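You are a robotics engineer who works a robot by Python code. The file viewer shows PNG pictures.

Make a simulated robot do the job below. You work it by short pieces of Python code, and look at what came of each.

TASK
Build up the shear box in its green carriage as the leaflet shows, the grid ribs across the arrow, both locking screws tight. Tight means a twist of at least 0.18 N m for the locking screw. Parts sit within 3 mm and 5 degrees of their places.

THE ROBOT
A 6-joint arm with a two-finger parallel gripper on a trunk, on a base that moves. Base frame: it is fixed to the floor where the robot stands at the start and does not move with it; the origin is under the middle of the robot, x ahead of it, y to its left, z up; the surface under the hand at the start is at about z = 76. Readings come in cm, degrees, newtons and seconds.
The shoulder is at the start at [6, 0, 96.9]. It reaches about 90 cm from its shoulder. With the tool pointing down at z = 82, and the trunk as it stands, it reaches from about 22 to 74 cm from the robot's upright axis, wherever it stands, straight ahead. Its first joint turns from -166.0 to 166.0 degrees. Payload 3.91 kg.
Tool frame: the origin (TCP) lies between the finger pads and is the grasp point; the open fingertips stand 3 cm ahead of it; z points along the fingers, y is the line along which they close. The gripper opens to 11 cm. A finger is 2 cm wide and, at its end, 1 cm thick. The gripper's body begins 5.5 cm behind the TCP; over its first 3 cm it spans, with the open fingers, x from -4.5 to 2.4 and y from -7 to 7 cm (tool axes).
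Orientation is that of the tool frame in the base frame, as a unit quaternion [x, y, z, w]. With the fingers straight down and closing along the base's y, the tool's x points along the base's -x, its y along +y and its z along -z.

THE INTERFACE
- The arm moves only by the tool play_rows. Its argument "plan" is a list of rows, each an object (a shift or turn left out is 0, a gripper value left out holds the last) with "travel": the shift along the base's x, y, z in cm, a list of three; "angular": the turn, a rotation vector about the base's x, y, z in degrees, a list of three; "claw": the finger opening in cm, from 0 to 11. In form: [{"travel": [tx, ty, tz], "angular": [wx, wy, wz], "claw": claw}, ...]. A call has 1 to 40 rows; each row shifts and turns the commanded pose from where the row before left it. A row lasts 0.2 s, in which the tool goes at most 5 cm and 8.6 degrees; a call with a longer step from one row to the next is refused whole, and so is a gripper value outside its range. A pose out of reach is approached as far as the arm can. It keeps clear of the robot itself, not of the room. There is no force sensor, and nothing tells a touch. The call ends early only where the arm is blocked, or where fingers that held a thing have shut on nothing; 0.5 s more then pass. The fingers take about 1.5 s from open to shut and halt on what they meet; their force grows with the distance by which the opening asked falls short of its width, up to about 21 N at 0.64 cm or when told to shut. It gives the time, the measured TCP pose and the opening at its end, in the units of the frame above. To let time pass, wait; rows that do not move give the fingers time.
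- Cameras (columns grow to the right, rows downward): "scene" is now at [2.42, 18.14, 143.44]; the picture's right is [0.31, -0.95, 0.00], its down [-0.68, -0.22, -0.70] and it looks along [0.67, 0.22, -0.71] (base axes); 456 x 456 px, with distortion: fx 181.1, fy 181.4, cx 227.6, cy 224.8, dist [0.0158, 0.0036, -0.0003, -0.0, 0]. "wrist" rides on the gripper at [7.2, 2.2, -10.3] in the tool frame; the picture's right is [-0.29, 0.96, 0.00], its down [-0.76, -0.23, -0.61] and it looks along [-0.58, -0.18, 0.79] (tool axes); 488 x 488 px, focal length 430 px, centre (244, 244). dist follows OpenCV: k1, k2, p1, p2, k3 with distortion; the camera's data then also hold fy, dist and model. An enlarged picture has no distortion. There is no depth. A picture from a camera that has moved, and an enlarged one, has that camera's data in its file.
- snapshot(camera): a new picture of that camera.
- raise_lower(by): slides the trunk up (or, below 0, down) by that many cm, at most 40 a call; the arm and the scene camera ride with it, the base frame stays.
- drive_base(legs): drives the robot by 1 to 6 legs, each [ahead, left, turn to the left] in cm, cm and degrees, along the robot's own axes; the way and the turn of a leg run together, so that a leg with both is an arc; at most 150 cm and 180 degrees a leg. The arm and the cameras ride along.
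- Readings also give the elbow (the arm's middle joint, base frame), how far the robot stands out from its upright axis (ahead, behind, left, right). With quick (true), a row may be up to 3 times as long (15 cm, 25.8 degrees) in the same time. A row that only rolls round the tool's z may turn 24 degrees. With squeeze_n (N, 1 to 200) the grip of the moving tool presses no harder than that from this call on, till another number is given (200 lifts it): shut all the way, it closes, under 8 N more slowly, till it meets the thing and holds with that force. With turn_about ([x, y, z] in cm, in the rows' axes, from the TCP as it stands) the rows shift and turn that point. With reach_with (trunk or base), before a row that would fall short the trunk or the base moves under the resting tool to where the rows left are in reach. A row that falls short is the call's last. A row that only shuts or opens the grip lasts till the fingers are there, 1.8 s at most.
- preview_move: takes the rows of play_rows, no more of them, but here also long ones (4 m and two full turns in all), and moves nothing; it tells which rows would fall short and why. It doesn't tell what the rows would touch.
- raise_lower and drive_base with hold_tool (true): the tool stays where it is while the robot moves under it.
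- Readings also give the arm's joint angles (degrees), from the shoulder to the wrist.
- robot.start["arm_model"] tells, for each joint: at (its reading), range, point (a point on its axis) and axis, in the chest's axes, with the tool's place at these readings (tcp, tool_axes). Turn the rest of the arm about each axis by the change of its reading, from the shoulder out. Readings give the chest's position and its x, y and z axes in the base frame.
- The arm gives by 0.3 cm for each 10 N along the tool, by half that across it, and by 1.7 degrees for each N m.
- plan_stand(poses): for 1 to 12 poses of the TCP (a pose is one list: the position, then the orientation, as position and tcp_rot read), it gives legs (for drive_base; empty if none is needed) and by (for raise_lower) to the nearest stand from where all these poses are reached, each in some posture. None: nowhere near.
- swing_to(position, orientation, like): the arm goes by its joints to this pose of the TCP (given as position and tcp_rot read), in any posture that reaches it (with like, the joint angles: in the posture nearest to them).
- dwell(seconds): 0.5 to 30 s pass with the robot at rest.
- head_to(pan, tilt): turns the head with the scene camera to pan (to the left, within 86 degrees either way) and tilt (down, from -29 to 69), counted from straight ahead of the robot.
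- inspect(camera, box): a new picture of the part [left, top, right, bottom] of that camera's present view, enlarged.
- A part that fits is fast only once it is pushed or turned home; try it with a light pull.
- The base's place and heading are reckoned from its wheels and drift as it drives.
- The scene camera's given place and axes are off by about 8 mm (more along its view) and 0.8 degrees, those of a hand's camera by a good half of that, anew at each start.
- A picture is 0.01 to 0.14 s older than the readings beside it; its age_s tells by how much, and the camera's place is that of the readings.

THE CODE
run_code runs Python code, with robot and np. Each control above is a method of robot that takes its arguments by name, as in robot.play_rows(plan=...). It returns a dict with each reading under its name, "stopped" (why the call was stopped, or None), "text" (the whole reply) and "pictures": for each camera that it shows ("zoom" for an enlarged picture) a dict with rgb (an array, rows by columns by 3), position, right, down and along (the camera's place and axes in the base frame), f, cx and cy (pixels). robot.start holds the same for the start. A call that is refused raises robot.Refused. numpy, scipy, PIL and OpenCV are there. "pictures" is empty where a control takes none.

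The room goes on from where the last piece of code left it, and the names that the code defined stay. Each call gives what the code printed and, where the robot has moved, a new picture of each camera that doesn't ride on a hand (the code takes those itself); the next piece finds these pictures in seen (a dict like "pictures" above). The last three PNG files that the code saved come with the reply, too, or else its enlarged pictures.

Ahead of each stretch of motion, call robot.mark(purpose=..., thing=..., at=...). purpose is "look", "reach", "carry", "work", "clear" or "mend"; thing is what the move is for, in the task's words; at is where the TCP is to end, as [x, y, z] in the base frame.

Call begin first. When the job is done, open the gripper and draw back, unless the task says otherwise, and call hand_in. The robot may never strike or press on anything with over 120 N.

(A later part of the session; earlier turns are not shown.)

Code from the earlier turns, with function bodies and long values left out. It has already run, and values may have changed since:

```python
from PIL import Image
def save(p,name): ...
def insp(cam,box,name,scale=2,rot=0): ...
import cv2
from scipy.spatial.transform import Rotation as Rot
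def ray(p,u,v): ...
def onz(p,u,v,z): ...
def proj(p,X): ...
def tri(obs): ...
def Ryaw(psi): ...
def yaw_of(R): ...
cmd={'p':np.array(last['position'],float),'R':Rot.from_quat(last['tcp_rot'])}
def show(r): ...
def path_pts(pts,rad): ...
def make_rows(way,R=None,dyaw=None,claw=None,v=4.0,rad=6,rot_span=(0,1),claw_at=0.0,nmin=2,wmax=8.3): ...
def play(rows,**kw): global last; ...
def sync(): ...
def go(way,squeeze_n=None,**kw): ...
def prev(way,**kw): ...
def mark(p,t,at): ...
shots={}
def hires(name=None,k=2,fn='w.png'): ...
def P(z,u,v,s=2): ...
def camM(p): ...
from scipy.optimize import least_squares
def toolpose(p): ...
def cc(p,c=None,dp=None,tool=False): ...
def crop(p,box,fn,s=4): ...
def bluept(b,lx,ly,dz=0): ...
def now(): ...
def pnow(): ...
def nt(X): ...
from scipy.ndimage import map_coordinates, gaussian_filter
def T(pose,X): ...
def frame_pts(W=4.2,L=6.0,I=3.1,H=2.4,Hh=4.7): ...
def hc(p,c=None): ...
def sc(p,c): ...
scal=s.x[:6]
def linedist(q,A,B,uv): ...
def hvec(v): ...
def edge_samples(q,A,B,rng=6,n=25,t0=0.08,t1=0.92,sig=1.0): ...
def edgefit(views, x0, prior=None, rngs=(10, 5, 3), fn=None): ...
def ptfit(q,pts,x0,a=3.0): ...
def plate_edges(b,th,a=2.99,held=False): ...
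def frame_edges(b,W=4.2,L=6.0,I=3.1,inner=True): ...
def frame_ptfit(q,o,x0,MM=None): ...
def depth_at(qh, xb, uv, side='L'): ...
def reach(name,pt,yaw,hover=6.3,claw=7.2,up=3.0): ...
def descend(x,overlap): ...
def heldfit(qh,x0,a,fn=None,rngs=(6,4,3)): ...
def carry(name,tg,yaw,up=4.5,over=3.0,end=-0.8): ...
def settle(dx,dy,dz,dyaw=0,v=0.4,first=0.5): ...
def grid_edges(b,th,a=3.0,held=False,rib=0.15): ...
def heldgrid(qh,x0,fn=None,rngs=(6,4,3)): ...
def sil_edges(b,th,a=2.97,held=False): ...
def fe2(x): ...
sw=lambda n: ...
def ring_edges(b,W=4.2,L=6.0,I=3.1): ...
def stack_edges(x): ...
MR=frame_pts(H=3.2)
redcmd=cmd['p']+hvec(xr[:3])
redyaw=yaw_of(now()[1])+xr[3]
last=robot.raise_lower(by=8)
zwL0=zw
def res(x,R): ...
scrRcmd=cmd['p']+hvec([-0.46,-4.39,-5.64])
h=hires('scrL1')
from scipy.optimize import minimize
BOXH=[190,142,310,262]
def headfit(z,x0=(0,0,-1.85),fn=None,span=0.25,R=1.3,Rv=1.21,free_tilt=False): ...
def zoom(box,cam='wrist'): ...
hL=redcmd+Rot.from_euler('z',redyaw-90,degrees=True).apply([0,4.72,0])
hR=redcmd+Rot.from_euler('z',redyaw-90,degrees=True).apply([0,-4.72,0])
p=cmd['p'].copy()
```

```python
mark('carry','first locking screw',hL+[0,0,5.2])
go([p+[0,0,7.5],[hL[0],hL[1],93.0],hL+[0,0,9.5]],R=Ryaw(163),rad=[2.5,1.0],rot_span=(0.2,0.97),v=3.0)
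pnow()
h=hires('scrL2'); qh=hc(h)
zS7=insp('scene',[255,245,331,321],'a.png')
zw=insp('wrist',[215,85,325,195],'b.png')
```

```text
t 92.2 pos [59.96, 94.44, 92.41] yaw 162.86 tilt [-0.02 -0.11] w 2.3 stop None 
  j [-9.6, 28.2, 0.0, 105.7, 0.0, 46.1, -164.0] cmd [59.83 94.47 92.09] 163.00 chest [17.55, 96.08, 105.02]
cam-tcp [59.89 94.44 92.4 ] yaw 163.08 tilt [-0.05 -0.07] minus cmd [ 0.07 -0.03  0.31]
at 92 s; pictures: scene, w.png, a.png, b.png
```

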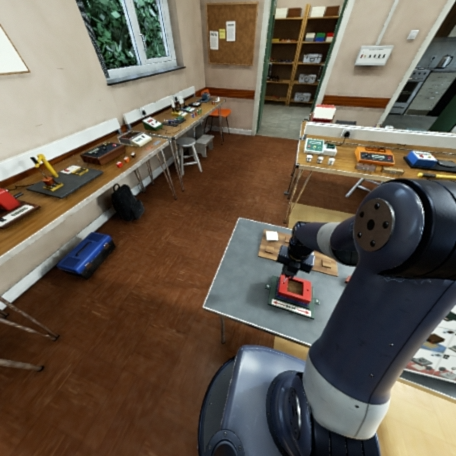

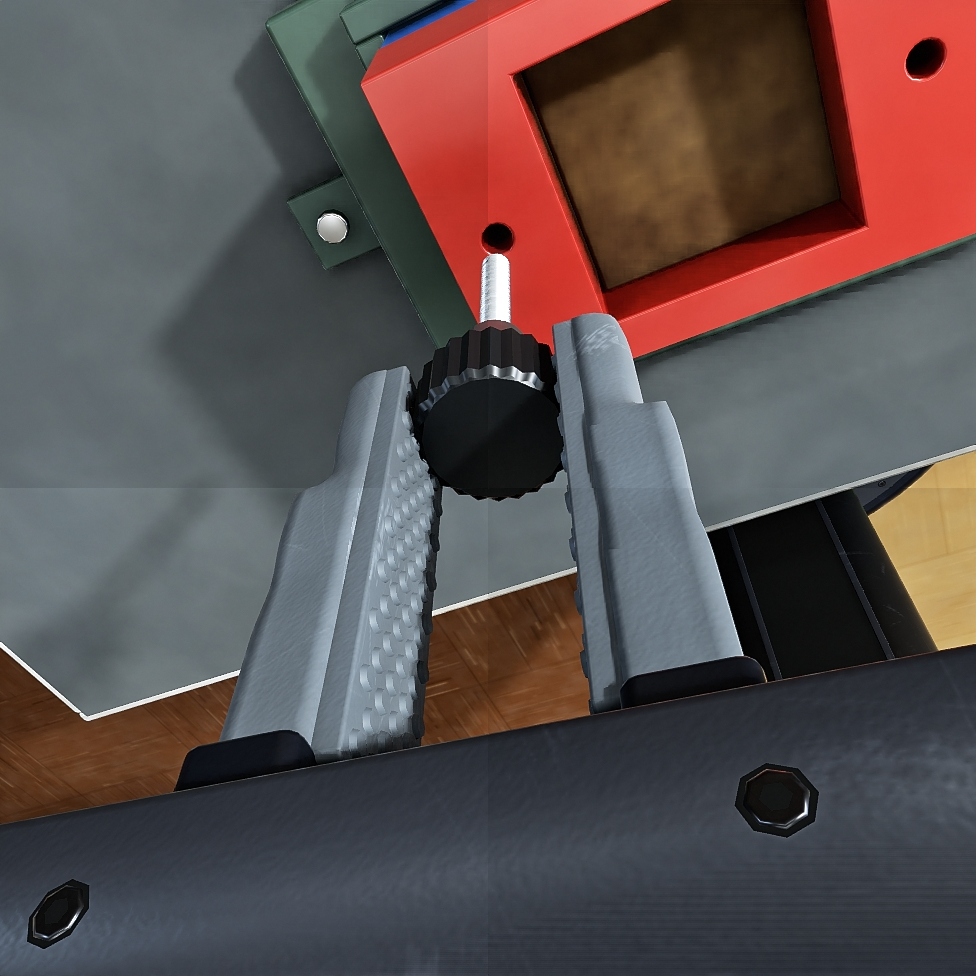

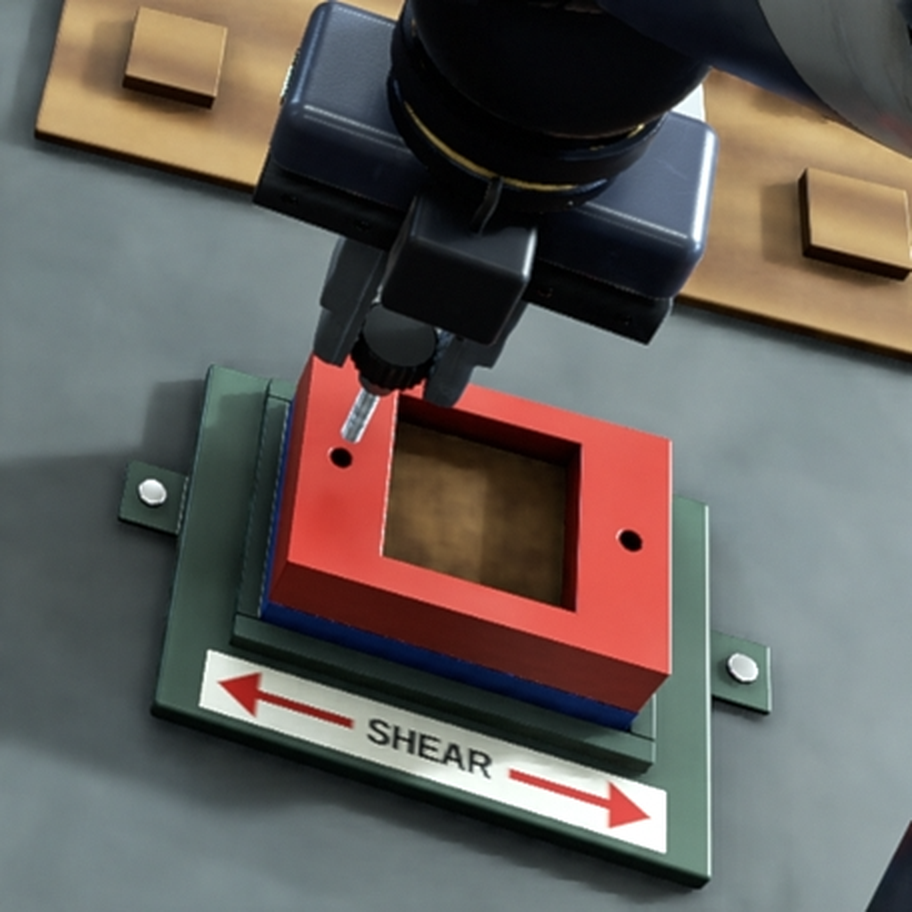

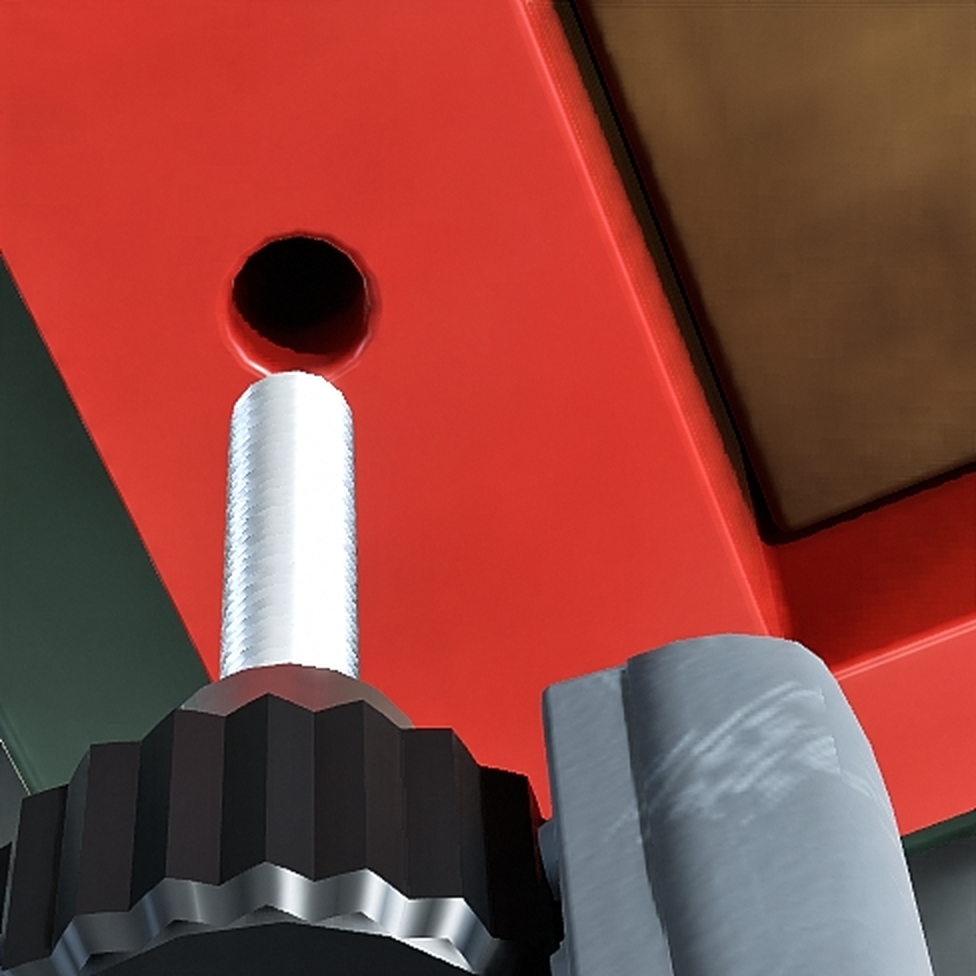

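```python
def tocam(q,pose):
    # camera expressed in the frame of an object with this pose
    R=Rot.from_euler('z',pose[3],degrees=True)*Rot.from_rotvec(np.radians([pose[4],pose[5],0])); o=dict(q)
    o['position']=R.inv().apply(q['position']-np.array(pose[:3]))
    for k in ('right','down','along'): o[k]=R.inv().apply(q[k])
    return o
xr=frame_ptfit(qh,dict(BL=(361,81),iBL=(513,74),iFL=(609,319),iFR=(866,226),hL=(497.7,238.3),hR=(925,59)),[-4.7,0,-9.7,-83,0,0],MR)
print('hole in hand',T(xr,MR['hL']),onz(*P(hc(zw),300,304),T(xr,MR['hL'])[2]))
q7=sc(zS7,scal); o7=dict(BL=(313,353),BR=(671,440),FR=(671,674),FL=(285,562),iBL=(397,395),iBR=(581,443),iFR=(577,611),iFL=(383,555),hL=(341,456.5),hR=(630,540))
s=least_squares(lambda b:np.concatenate([proj(q7,T(b,MR[n]))[0]*2-uv for n,uv in o7.items()]+[[(b[2]-82.65)/.05]]),[59,89.8,82.6,-10.7]); print(s.x,s.cost); redS=np.r_[s.x,0,0]
X,e=tri([P(tocam(hc(zw),xr),292,426),P(tocam(q7,redS),353,434)]); print('tip in red frame',X,e,'tip in hand',T(xr,X))
x=headfit(zoom(BOXH),(0,-0.06,-1.7),span=0.1)
for z in (-8.2,-8.4,-8.6): print(onz(*P(hc(zw),292,426),z))
```

```text
frame pts [ -4.74  -0.57  -9.81 -84.09   0.22  -2.66] 8.40
hole in hand [-0.07 -0.09 -9.79] [-0.02 -0.05 -9.79]
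[ 59.    89.86  82.61 -10.23] 70.6947580129344
tip in red frame [0.09 4.72 1.68] [0.04786507330329631, 0.0478650733032941] tip in hand [-0.05 -0.11 -8.11]
head [-0.013 -0.071 -1.667  0.806] score 0.589
[ 0.01 -0.08 -8.2 ]
[ 0.03  0.   -8.4 ]
[ 0.06  0.09 -8.6 ]
at 92 s; pictures: 319_zoom.png
```

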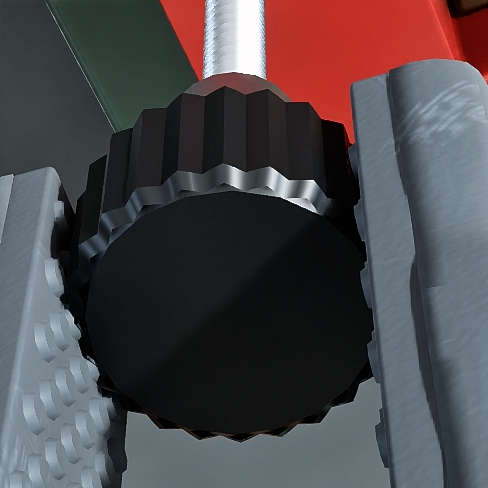

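```python
def red_edges_L(b,W=4.2,L=6.0,I=3.1):
    c=lambda x,y: T(b,(x,y,0))
    return [(c(W,L),c(-W,L),0.03,0.65),(c(W,L),c(W,-L),0.02,0.28),(c(-W,L),c(-W,-L),0.32,0.95),(c(I,I),c(I,-I),0.08,0.45),(c(-I,I),c(-I,-I)),(c(I,-I),c(-I,-I),0.3,0.95)]
xr=edgefit([(qh,red_edges_L)],np.r_[xr[:4],0,0],prior=lambda x:x[4:6]/0.15,rngs=(6,4,3),fn='a.png')
print('hole in hand',T(xr,MR['hL']),onz(*P(hc(zw),300,304),T(xr,MR['hL'])[2]))
qr=tocam(qh,xr); print('holes in red',onz(*P(tocam(hc(zw),xr),300,304),0),onz(qr,925,59,0))
def up2(q):
    q=dict(q); n=q['rgb'].shape[0]*2; q['rgb']=np.array(Image.fromarray(q['rgb']).resize((n,n),Image.BICUBIC)); q.pop('_g',None)
    for k in ('f','cx','cy'): q[k]=q[k]*2
    return q
def red_edges_S(b,W=4.2,L=6.0,I=3.1):
    c=lambda x,y,z=0: T(b,(x,y,z))
    return [(c(W,L),c(W,-L),0.55,0.97),(c(W,-L),c(-W,-L)),(c(-W,L),c(-W,-L)),(c(-W,L,-3.2),c(-W,-L,-3.2)),(c(W,L),c(-W,L),0.15,0.95),(c(-I,I),c(-I,-I)),(c(I,I),c(-I,I),0.2,0.95),(c(I,-I),c(-I,-I))]
redS=edgefit([(up2(q7),red_edges_S)],redS,prior=lambda x:[x[4]/.2,x[5]/.2,(x[2]-82.62)/.03],rngs=(4,3),fn='b.png')
X,e=tri([P(tocam(hc(zw),xr),292,426),P(tocam(q7,redS),353,434)]); print('tip in red frame',X,e,'tip in hand',T(xr,X))
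crop(up2(q7),(310,380,410,480),'c.png',6)
```

```text
edgefit [ -4.69   -0.554  -9.779 -83.623  -0.048  -0.101] med res 0.25 n 149
hole in hand [-0.02 -0.03 -9.78] [-0.02 -0.06 -9.78]
holes in red [0.02 4.7  0.  ] [ 0.01 -4.73  0.  ]
edgefit [ 59.025  89.84   82.624 -10.645   0.022  -0.33 ] med res 0.52 n 203
tip in red frame [0.06 4.7  1.62] [0.013976062277218697, 0.013976062277222367] tip in hand [-0.01 -0.09 -8.17]
at 92 s; pictures: a.png, b.png, c.png
```

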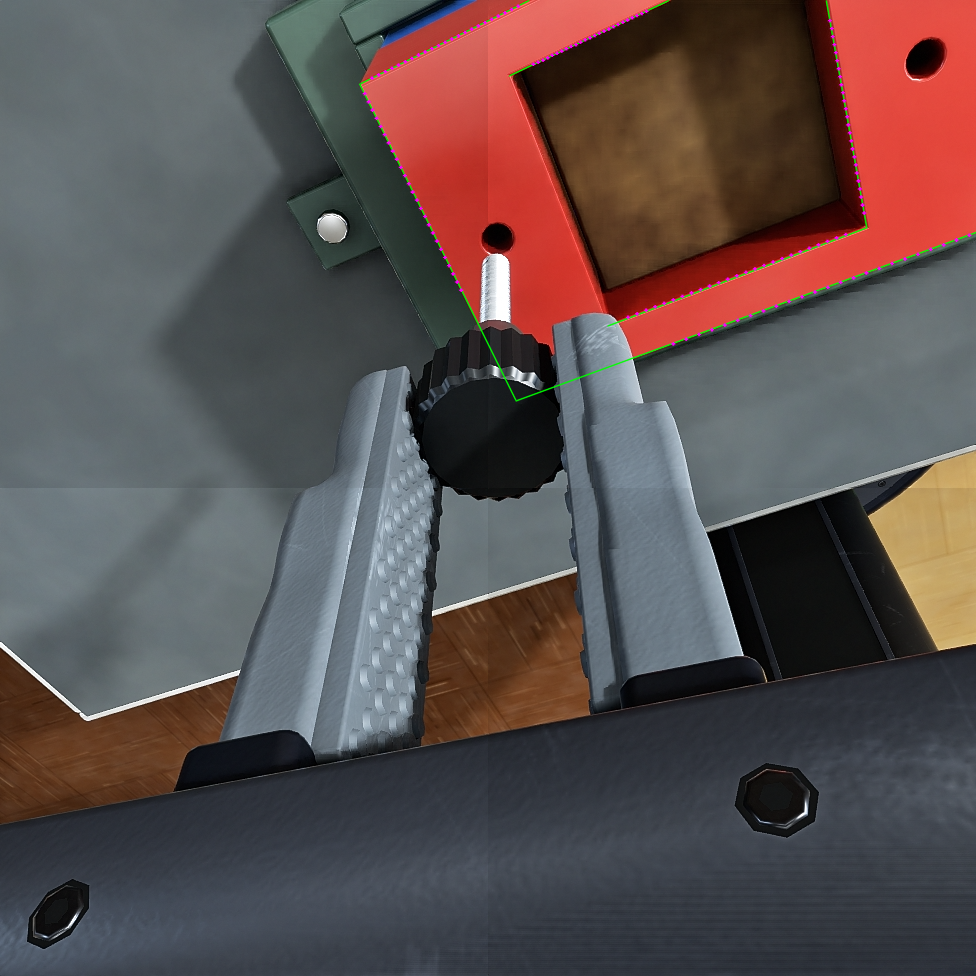

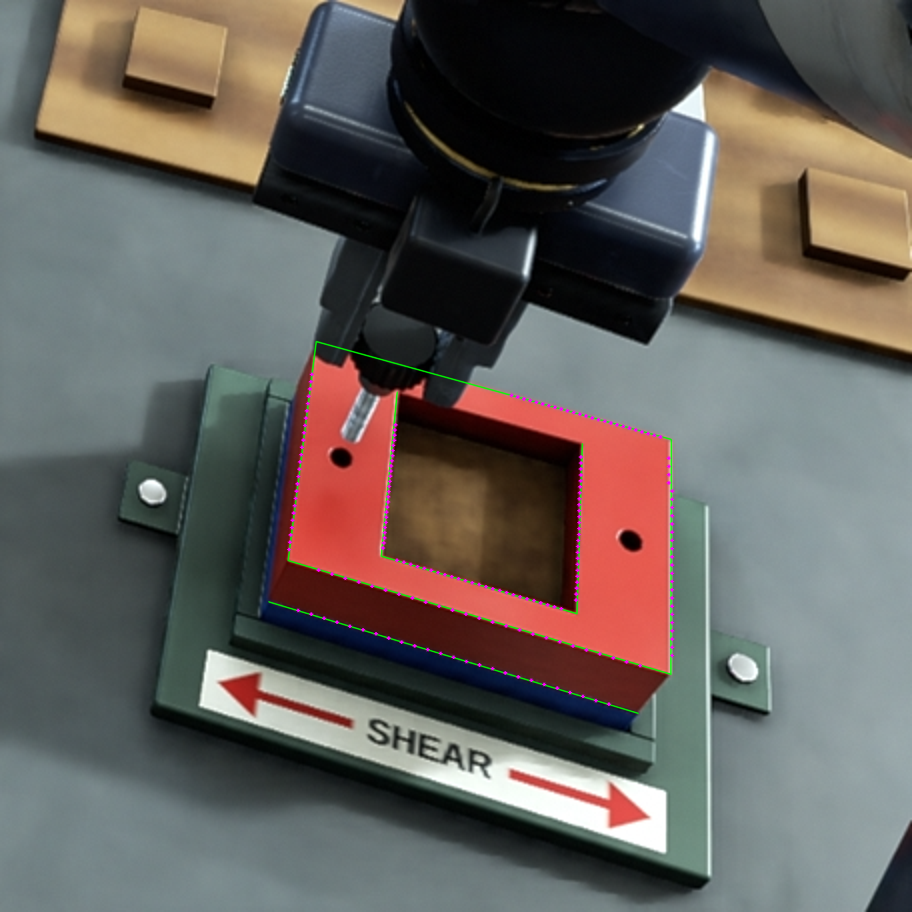

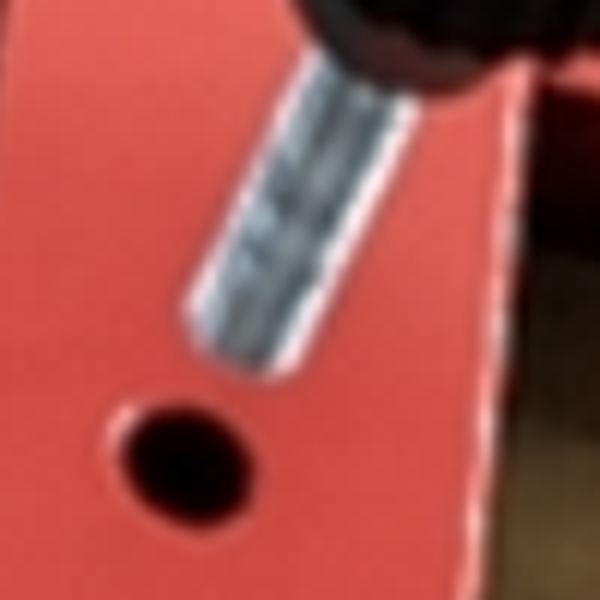

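```python
zhov=cmd['p'][2]
settle(-0.03,0.04,-2.1,0,first=0.4,v=0.6)
h=hires('scrL3'); qh=hc(h)
xr=edgefit([(qh,red_edges_L)],xr+[0.03,-0.04,2.1,0,0,0],prior=lambda x:x[4:6]/0.15,rngs=(8,4,3)); print('hole',T(xr,MR['hL']))
x=headfit(zoom(BOXH),(0,-0.06,-1.7),span=0.1)
```

```text
t 93.7 pos [59.96, 94.33, 90.27] yaw 162.86 tilt [-0.02 -0.11] w 2.3 stop None 
  j [-9.5, 31.1, 0.0, 106.6, 0.0, 42.4, -164.0] cmd [59.78 94.45 89.99] 163.00 chest [17.55, 96.08, 105.02]
edgefit [ -4.602  -0.506  -7.661 -83.584  -0.036  -0.117] med res 0.25 n 148
hole [ 0.07  0.02 -7.66]
head [-0.013 -0.07  -1.668  0.805] score 0.577
at 94 s; pictures: scene, w.png
```

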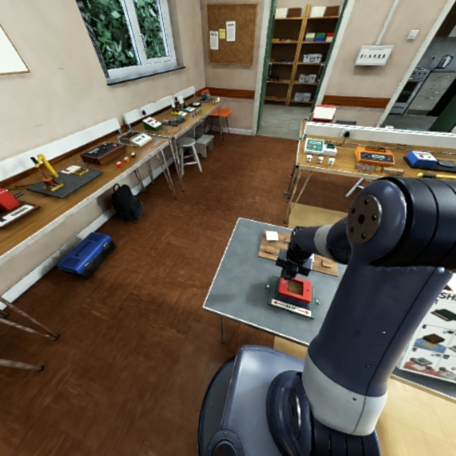

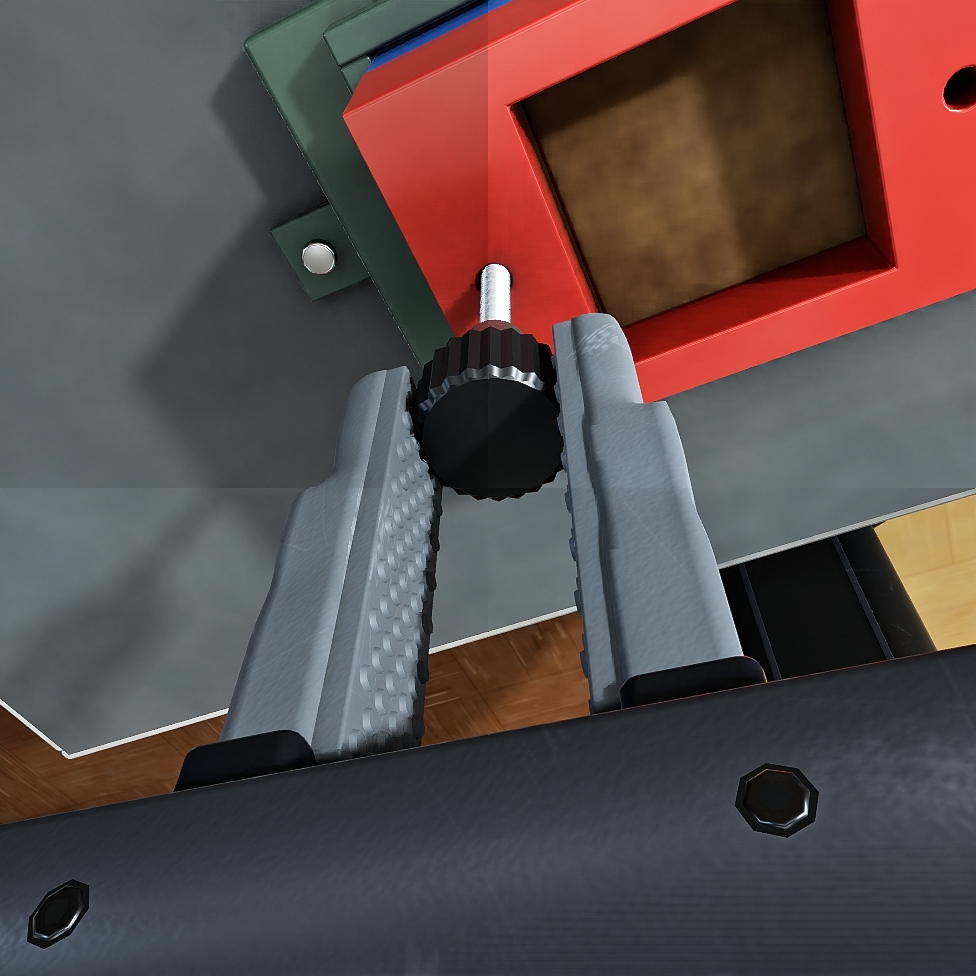

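```python
settle(0.04,0.04,-2.85,0,first=0.25,v=0.6)
h=hires('scrL4'); qh=hc(h)
def red_edges_L2(b,W=4.2,L=6.0,I=3.1):
    c=lambda x,y: T(b,(x,y,0))
    return [(c(W,L),c(-W,L),0.03,0.45),(c(W,L),c(W,-L),0.02,0.4),(c(-W,L),c(-W,-L),0.36,0.8),(c(I,I),c(I,-I),0.08,0.6),(c(-I,I),c(-I,-I),0.2,0.9),(c(I,-I),c(-I,-I),0.3,0.95)]
xr=edgefit([(qh,red_edges_L2)],xr+[-0.04,-0.04,2.8,0,0,0],prior=lambda x:x[4:6]/0.15,rngs=(8,4,3)); print('hole',T(xr,MR['hL']))
x=headfit(zoom(BOXH),(0,-0.06,-1.7),span=0.1)
zw=insp('wrist',[205,120,295,210],'b.png')
```

```text
t 95.5 pos [59.97, 94.47, 87.75] yaw 162.86 tilt [-0.02 -0.11] w 2.3 stop None 
  j [-9.5, 34.8, 0.0, 107.2, 0.1, 38.1, -164.1] cmd [59.75 94.5  87.14] 163.00 chest [17.5, 96.09, 105.04]
edgefit [ -4.637  -0.591  -5.039 -83.647  -0.033  -0.199] med res 0.23 n 145
hole [ 0.03 -0.07 -5.04]
head [-0.011 -0.059 -1.686  0.828] score 0.544
at 96 s; pictures: scene, w.png, b.png
```

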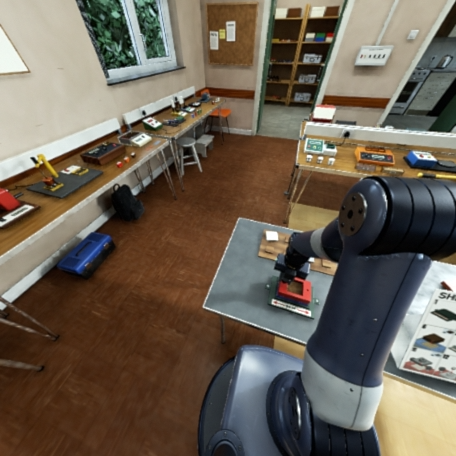

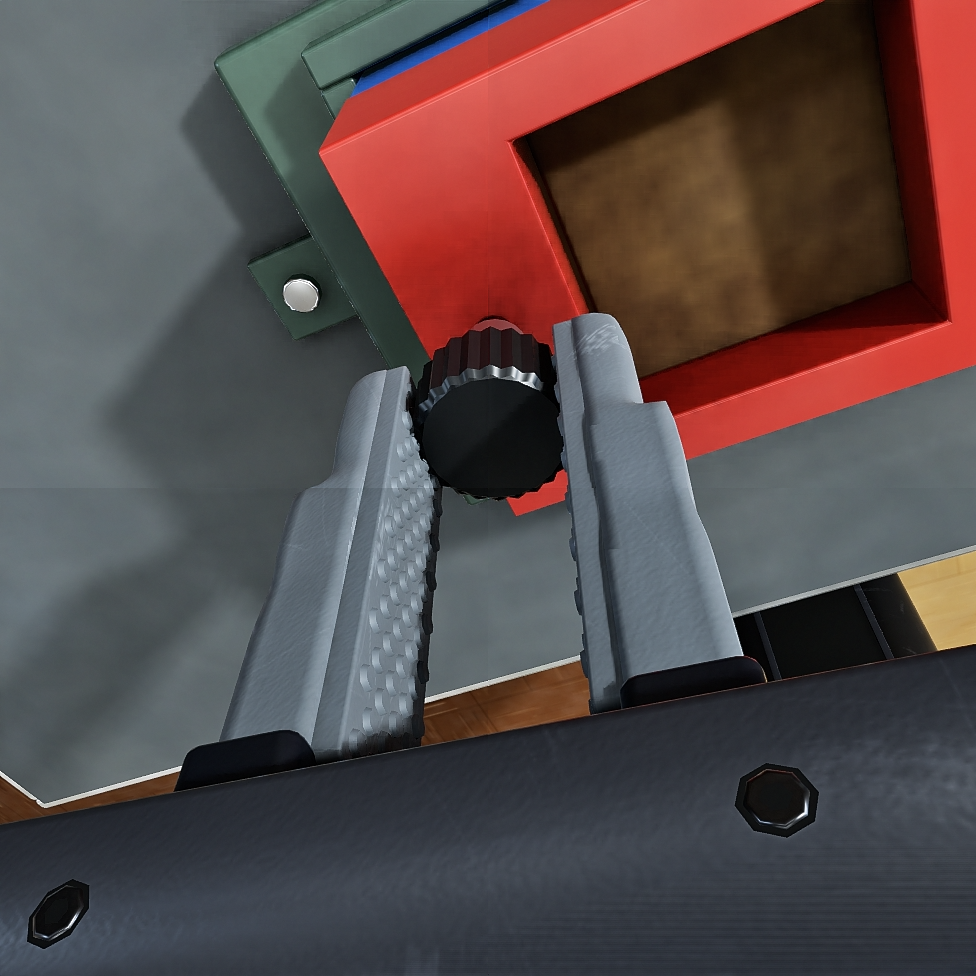

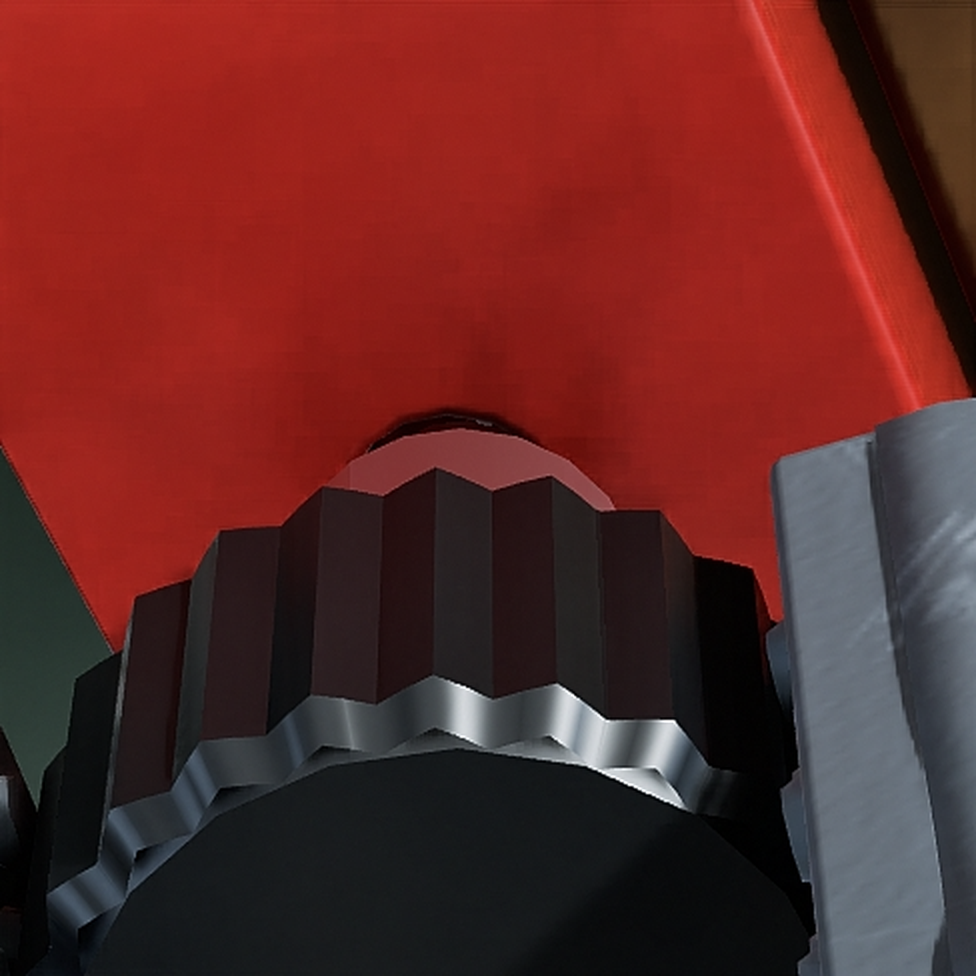

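```python
def roll_rows(deg,step=22.0):
    n=int(np.ceil(abs(deg)/step))+1; w=np.ones(n); w[0]=w[-1]=0.5; w*=deg/w.sum()
    return [{'angular':[0,0,round(float(a),3)]} for a in w]
def vis_edges(qh,b,width,W=4.2,L=6.0,I=3.1,other=None):
    # red top edges cut into pieces that the hand does not hide
    img=qh['rgb'].astype(float); m=(img[...,0]>1.6*img[...,1])&(img[...,0]>1.6*img[...,2])&(img[...,0]>70)
    out=[]
    for (a,b_,nrm) in [((W,L),(-W,L),(0,-1)),((W,-L),(-W,-L),(0,1)),((W,L),(W,-L),(-1,0)),((-W,L),(-W,-L),(1,0)),((I,I),(-I,I),(0,1)),((I,-I),(-I,-I),(0,-1)),((I,I),(I,-I),(1,0)),((-I,I),(-I,-I),(-1,0))]:
        ts=np.linspace(0.03,0.97,48); pts=np.array(a)+(np.array(b_)-a)*ts[:,None]+0.2*np.array(nrm)
        uv=proj(qh,T(b,np.c_[pts,np.zeros(48)])); ok=(uv.min(1)>8)&(uv.max(1)<968); ii=np.clip(uv.astype(int),0,975); ok&=m[ii[:,1],ii[:,0]]
        i=0
        while i<48:
            if ok[i]:
                j=i
                while j+1<48 and ok[j+1]: j+=1
                if j-i>=9: out.append((a+(0,),b_+(0,),ts[i+2],ts[j-2]))
                i=j
            i+=1
    return out
def redfit(qh,hole,hz,fn=None,off=(0,0)):
    yw=redyaw-yaw_of(Rot.from_quat(last['tcp_rot']))
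    c=np.array([off[0],off[1],hz])-Rot.from_euler('z',yw,degrees=True).apply(MR[hole] if hole else (0,0,0)); x=np.r_[c,yw,0,0]
    for rn in ((16,8),(5,3)):
        E=vis_edges(qh,x,last['width'])
        x=edgefit([(qh,lambda x:[(T(x,e[0]),T(x,e[1]),e[2],e[3]) for e in E])],x,prior=lambda x:x[4:6]/0.15,rngs=rn,fn=fn)
    if hole: print('hole',T(x,MR[hole]),'red yaw',(x[3]+yaw_of(Rot.from_quat(last['tcp_rot'])))%360)
    return x
mark('work','first locking screw',cmd['p'])
play(roll_rows(-328))
h=hires('scrL5'); qh=hc(h)
xr=redfit(qh,'hL',-4.9,fn='w.png')
x=headfit(zoom(BOXH),(0,-0.06,-1.7),span=0.12,fn='a.png')
```

```text
t 99.1 pos [59.83, 94.29, 87.72] yaw -164.94 tilt [-0.03  0.23] w 2.3 stop None 
  j [-9.4, 34.9, 0.0, 107.3, 0.3, 37.9, 163.7] cmd [59.75 94.5  87.14] -165.00 chest [17.52, 96.07, 105.02]
edgefit [ -4.181   2.061  -4.884 242.608   0.251  -0.409] med res 0.28 n 227
edgefit [ -4.182   2.054  -4.866 242.583   0.308  -0.568] med res 0.31 n 215
hole [-0.01 -0.11 -4.84] red yaw 77.6440093664354
head [-0.008 -0.056 -1.688  0.765] score 0.520
at 99 s; pictures: scene, w.png, a.png
```

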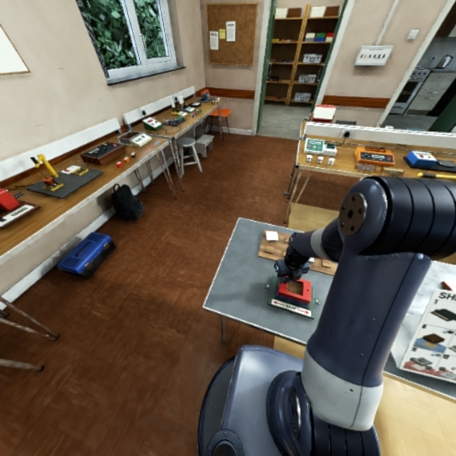

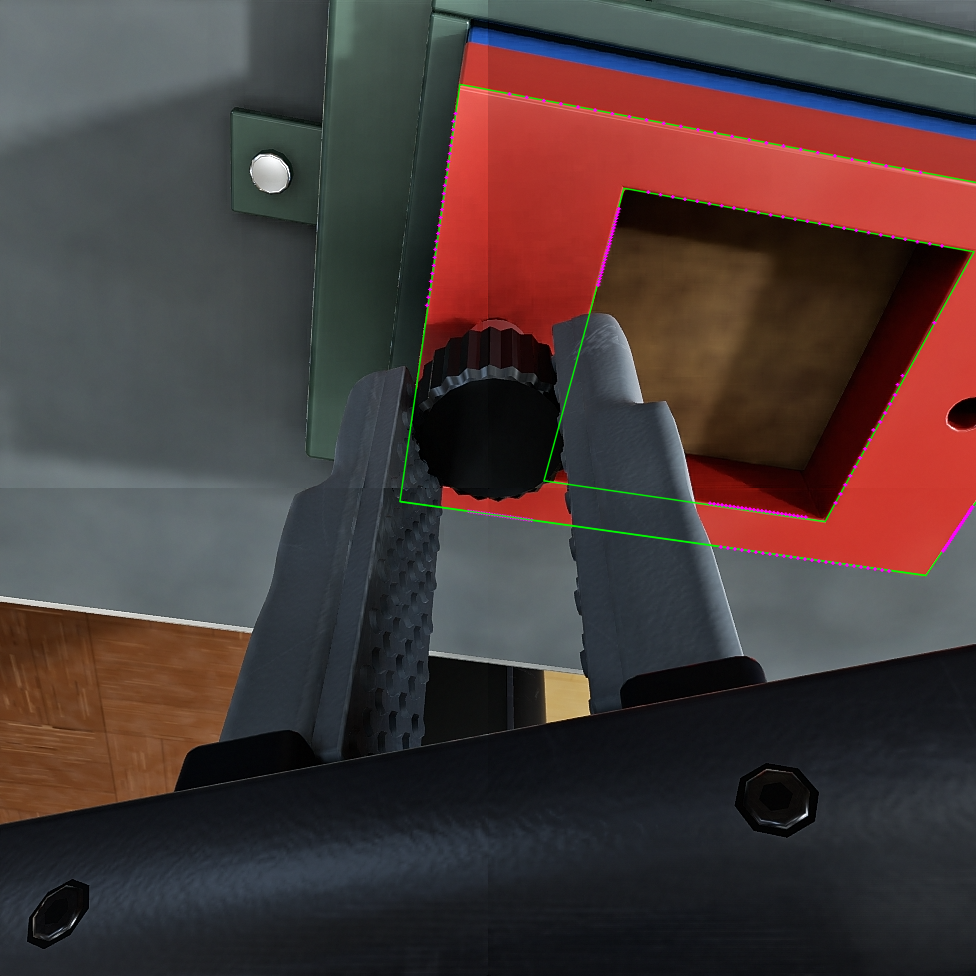

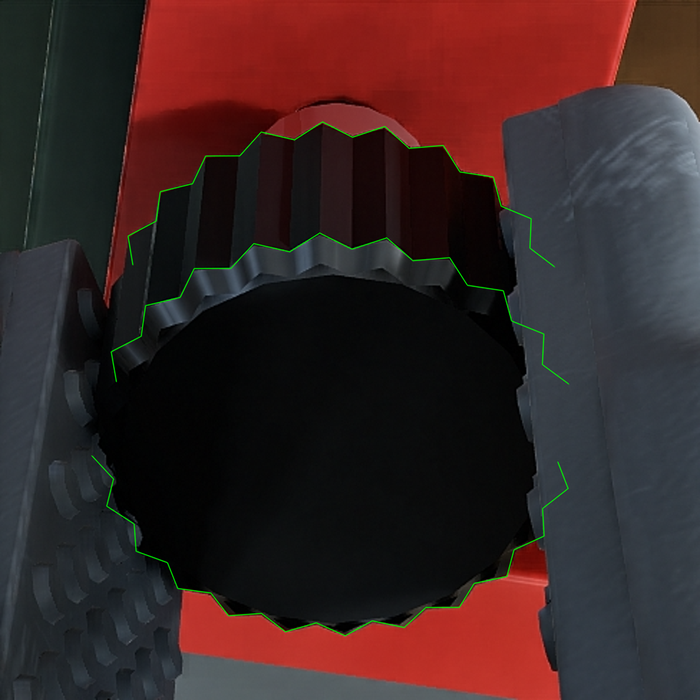

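```python
zS8=insp('scene',[255,245,331,321],'a.png')
def stackS(z,hide=False,fn=None):
    q=up2(sc(z,scal))
    def ed(x):
        r=np.r_[x[:4],0,-.33]; b=np.r_[x[4:6],x[2]-3.2,x[6],0,-.33]; c=lambda X,Y,Z=0: T(b,(X,Y,Z))
        E=red_edges_S(r)
        if hide: E=E[:4]+[(E[4][0],E[4][1],0.7,0.95),E[5],E[7]]
        return E+[(c(-4.2,6,-0.1),c(-4.2,6,-1.3)),(c(-4.2,-6,-0.1),c(-4.2,-6,-1.3)),(c(4.2,6,-0.1),c(4.2,6,-1.3))]
    return edgefit([(q,ed)],np.r_[redS[:4],redS[:2],redS[3]],prior=lambda x:[(x[2]-82.62)/.01],rngs=(6,4,3),fn=fn)
stackS(zS7); stackS(zS8,True,fn='b.png')
zw=insp('wrist',[200,0,300,100],'c.png')
```

```text
edgefit [ 59.027  89.839  82.62  -10.658  58.996  89.868 -11.292] med res 0.51 n 256
edgefit [ 59.021  89.853  82.621 -10.722  58.865  89.97  -10.731] med res 0.27 n 230
at 99 s; pictures: a.png, b.png, c.png
```

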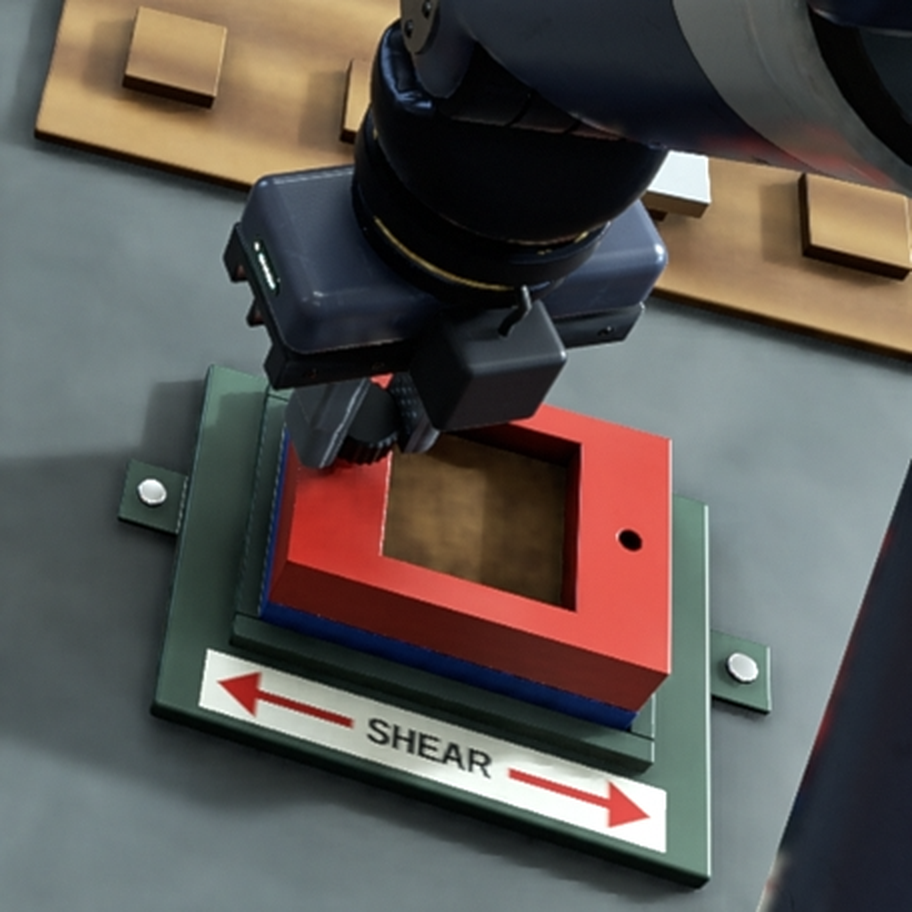

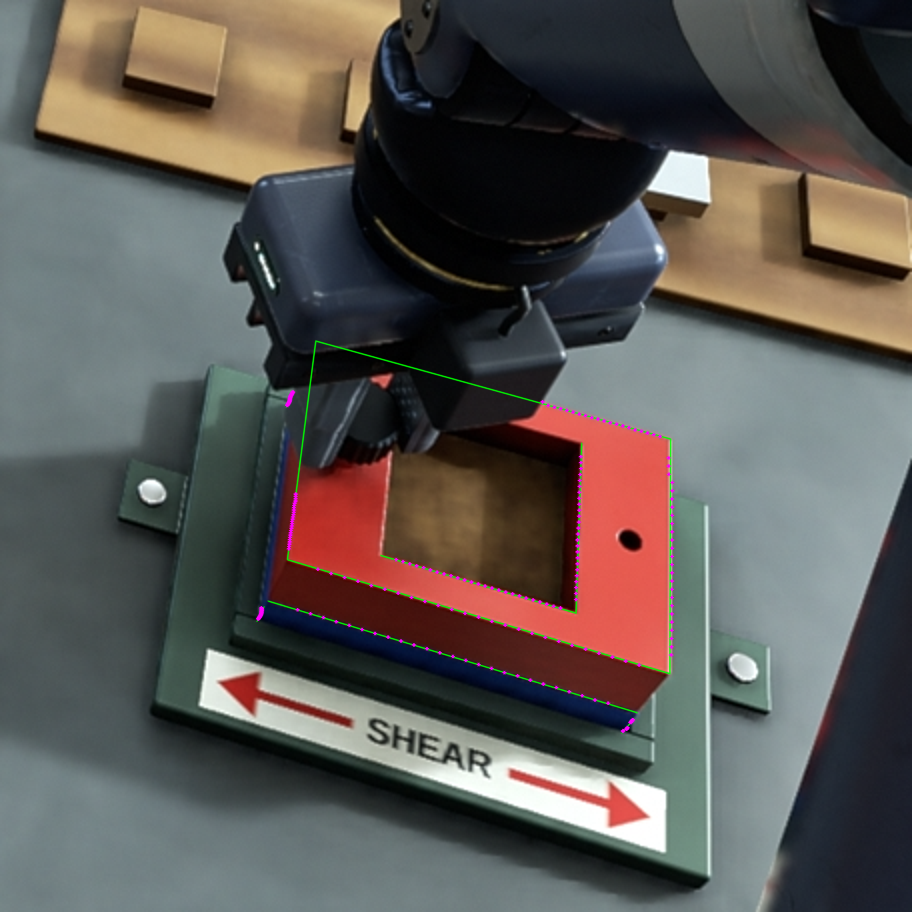

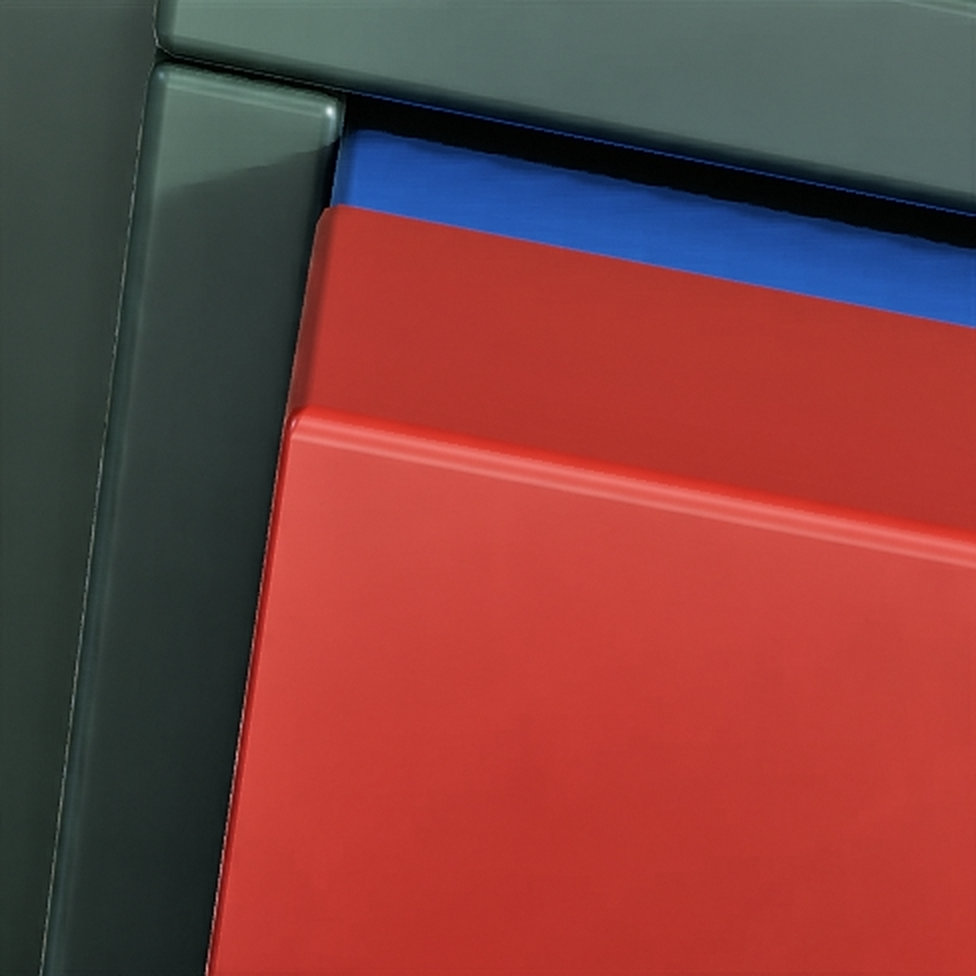

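```python
def redfit(qh,hole,hz,fn=None,off=(0,-0.05),psi=None):
    psi=yaw_of(Rot.from_quat(qh['q'])) if psi is None else psi
    yw=(redyaw-psi+180)%360-180
    c=np.array([off[0],off[1],hz])-Rot.from_euler('z',yw,degrees=True).apply(MR[hole] if hole else (0,0,0)); x=np.r_[c,yw,0,0]
    for rn in ((10,6),(4,3)):
        cam=tocam(qh,x)['position']; E=[]
        for e in vis_edges(qh,x,0):
            a,b=np.array(e[0]),np.array(e[1]); k=0 if a[0]==b[0] else 1; outer=abs(a[k])>3.5
            facing=(cam[k]-a[k])*np.sign(a[k])*(1 if outer else -1)>0
            if outer and facing: continue
            E.append(e)
        x=edgefit([(qh,lambda x:[(T(x,e[0]),T(x,e[1]),e[2],e[3]) for e in E])],x,prior=lambda x:np.r_[x[4:6]/0.15,(x[3]-yw)/0.5],rngs=rn,fn=fn)
    print('hole',T(x,MR[hole]) if hole else '','red yaw %.2f'%((x[3]+psi)%360))
    return x
xr4=redfit(hc(shots['scrL4']),'hL',-5.04)
xr5=redfit(hc(shots['scrL5']),'hL',-4.95,fn='w.png')
print(toolpose(shots['scrL4'])[0],toolpose(shots['scrL5'])[0])
```

```text
edgefit [ -4.646  -0.592  -5.04  -83.743   0.36   -0.093] med res 0.43 n 153
edgefit [ -4.645  -0.59   -5.041 -83.83    0.472  -0.114] med res 0.43 n 147
hole [ 0.03 -0.09 -5.  ] red yaw 79.04
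edgefit [  -4.182    2.054   -4.874 -117.423    0.293   -0.426] med res 0.28 n 203
edgefit [  -4.198    2.1     -4.953 -117.365    0.177    0.056] med res 0.25 n 175
hole [-0.02 -0.06 -4.94] red yaw 77.70
[59.89 94.45 87.71] [59.88 94.36 87.5 ]
at 99 s; pictures: w.png
```

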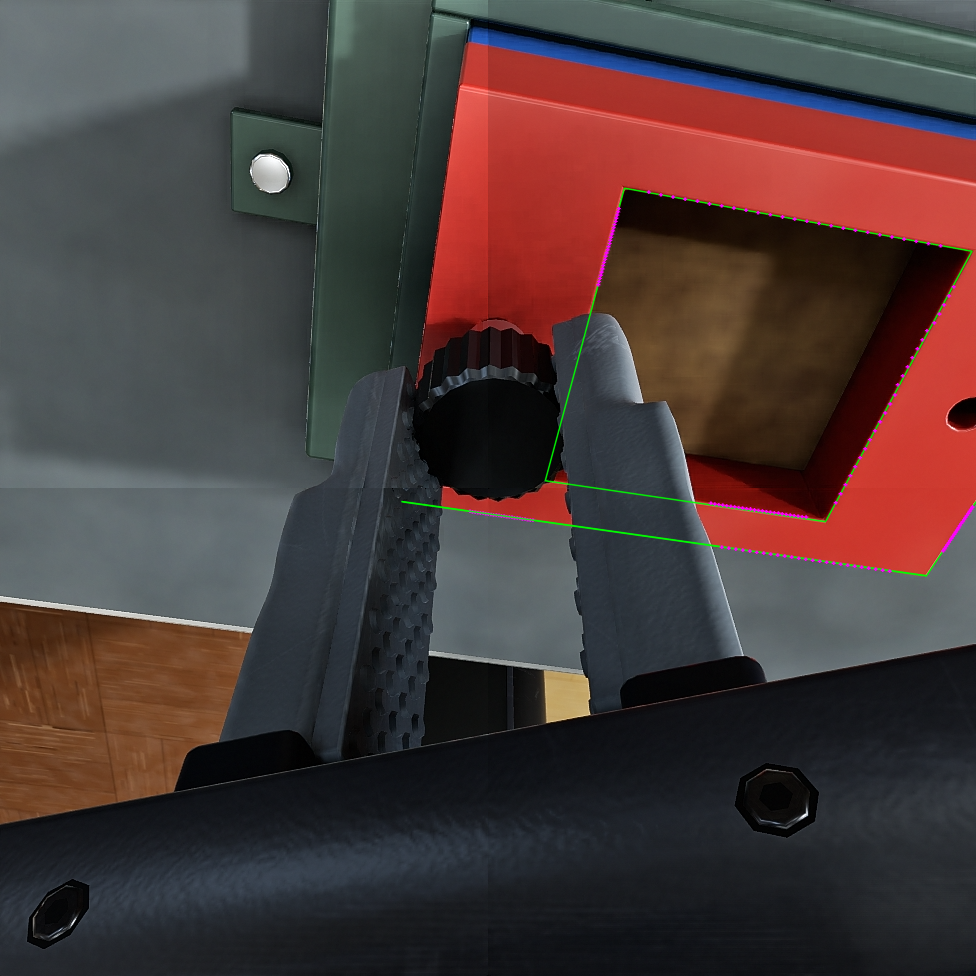

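```python
pnow(); print(yaw_of(Rot.from_matrix(toolpose(shots['scrL5'])[1])))
h=hires('scrL5b',fn=None); xr5=redfit(hc(h),'hL',-4.95,psi=-163.4)
def dirn(q,a,b,z):
    d=onz(q,*b,z)-onz(q,*a,z); return np.degrees(np.arctan2(d[1],d[0]))
q5=hc(shots['scrL5']); q4=hc(shots['scrL4'])
print('table edge',(dirn(q5,(0,598),(976,720),-11.7)-164.94)%180,(dirn(q4,(50,806),(976,549),-11.8)+162.86)%180)
print('red front',(dirn(q5,(715,546),(926,576),-5)-164.94)%180,(dirn(q4,(517,516),(976,363),-5)+162.86)%180)
print(last['text'])
```

```text
cam-tcp [59.88 94.36 87.5 ] yaw -165.04 tilt [-0.06  0.17] minus cmd [ 0.12 -0.14  0.36]
-165.0352086020298
edgefit [  -4.182    2.054   -4.874 -117.431    0.295   -0.429] med res 0.27 n 200
edgefit [  -4.2      2.114   -4.981 -117.324    0.127    0.246] med res 0.24 n 175
hole [-0.02 -0.04 -4.97] red yaw 79.28
table edge 167.88411926972344 169.27326821261929
red front 167.7846267950305 169.50564817302688
t: 99.1
position: [59.83, 94.29, 87.72]
tcp_rot: [0.991, 0.131, 0.0, -0.002]
width: 2.3
joint angles: [-9.4, 34.9, 0.0, 107.3, 0.3, 37.9, 163.7]
elbow: [41.54, 94.85, 136.79]
joints allow a turn about the tool's z of: [10.0, -330.0]
trunk travel left (down, up): [-48.9, 10.1]
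robot x, y, heading: [17.29, 96.47, -10.6]
stands out: [52.1, 29.6, 29.6, 29.6]
chest position: [17.52, 96.07, 105.02]
chest axes: [[0.9833, -0.1821, -0.0003], [0.1821, 0.9833, -0.0005], [0.0004, 0.0004, 1.0]]
head pan, tilt: [18.1, 45.5]
at 99 s; pictures: 346_zoom.png, 347_zoom.png, 348_zoom.png
```

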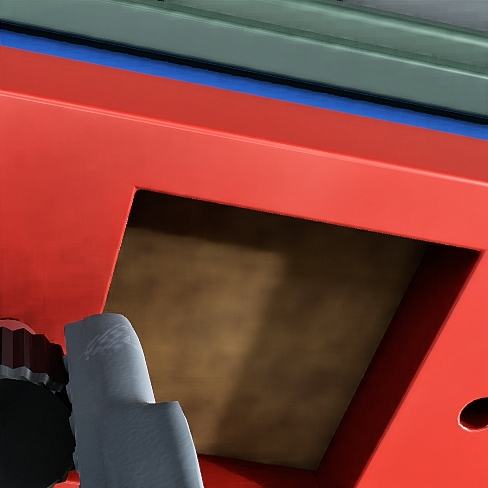

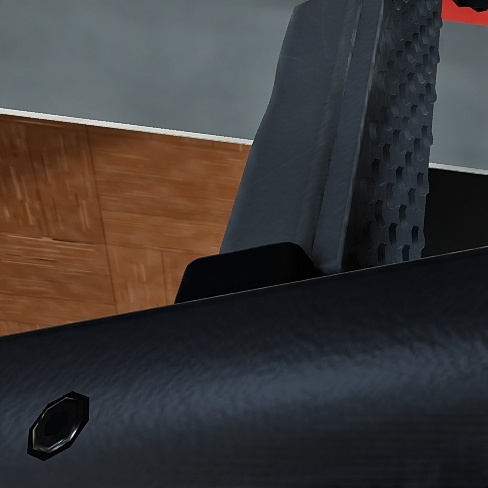

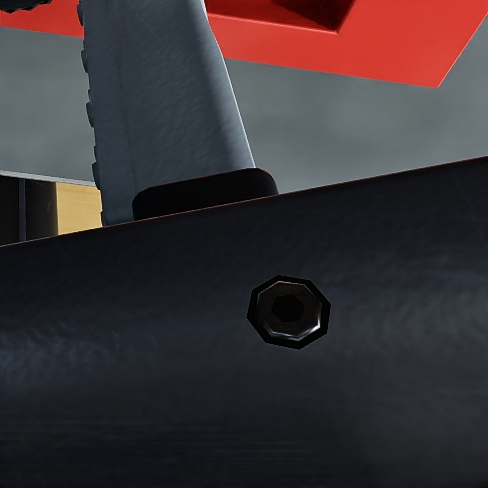

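```python
a7=dirn(up2(sc(zS7,scal)),(255,203),(650,343),92.4+5.5); a8=dirn(up2(sc(zS8,scal)),(271,389),(634,342),87.6+5.5); print(a7,a8,a8-a7)
crop(up2(zS8),(220,160,700,500),'a.png',2)
zw=insp('wrist',[205,120,295,210],'b.png')
```

```text
-106.740791190396 -74.71647929983743 32.024311890558565
at 99 s; pictures: a.png, b.png
```

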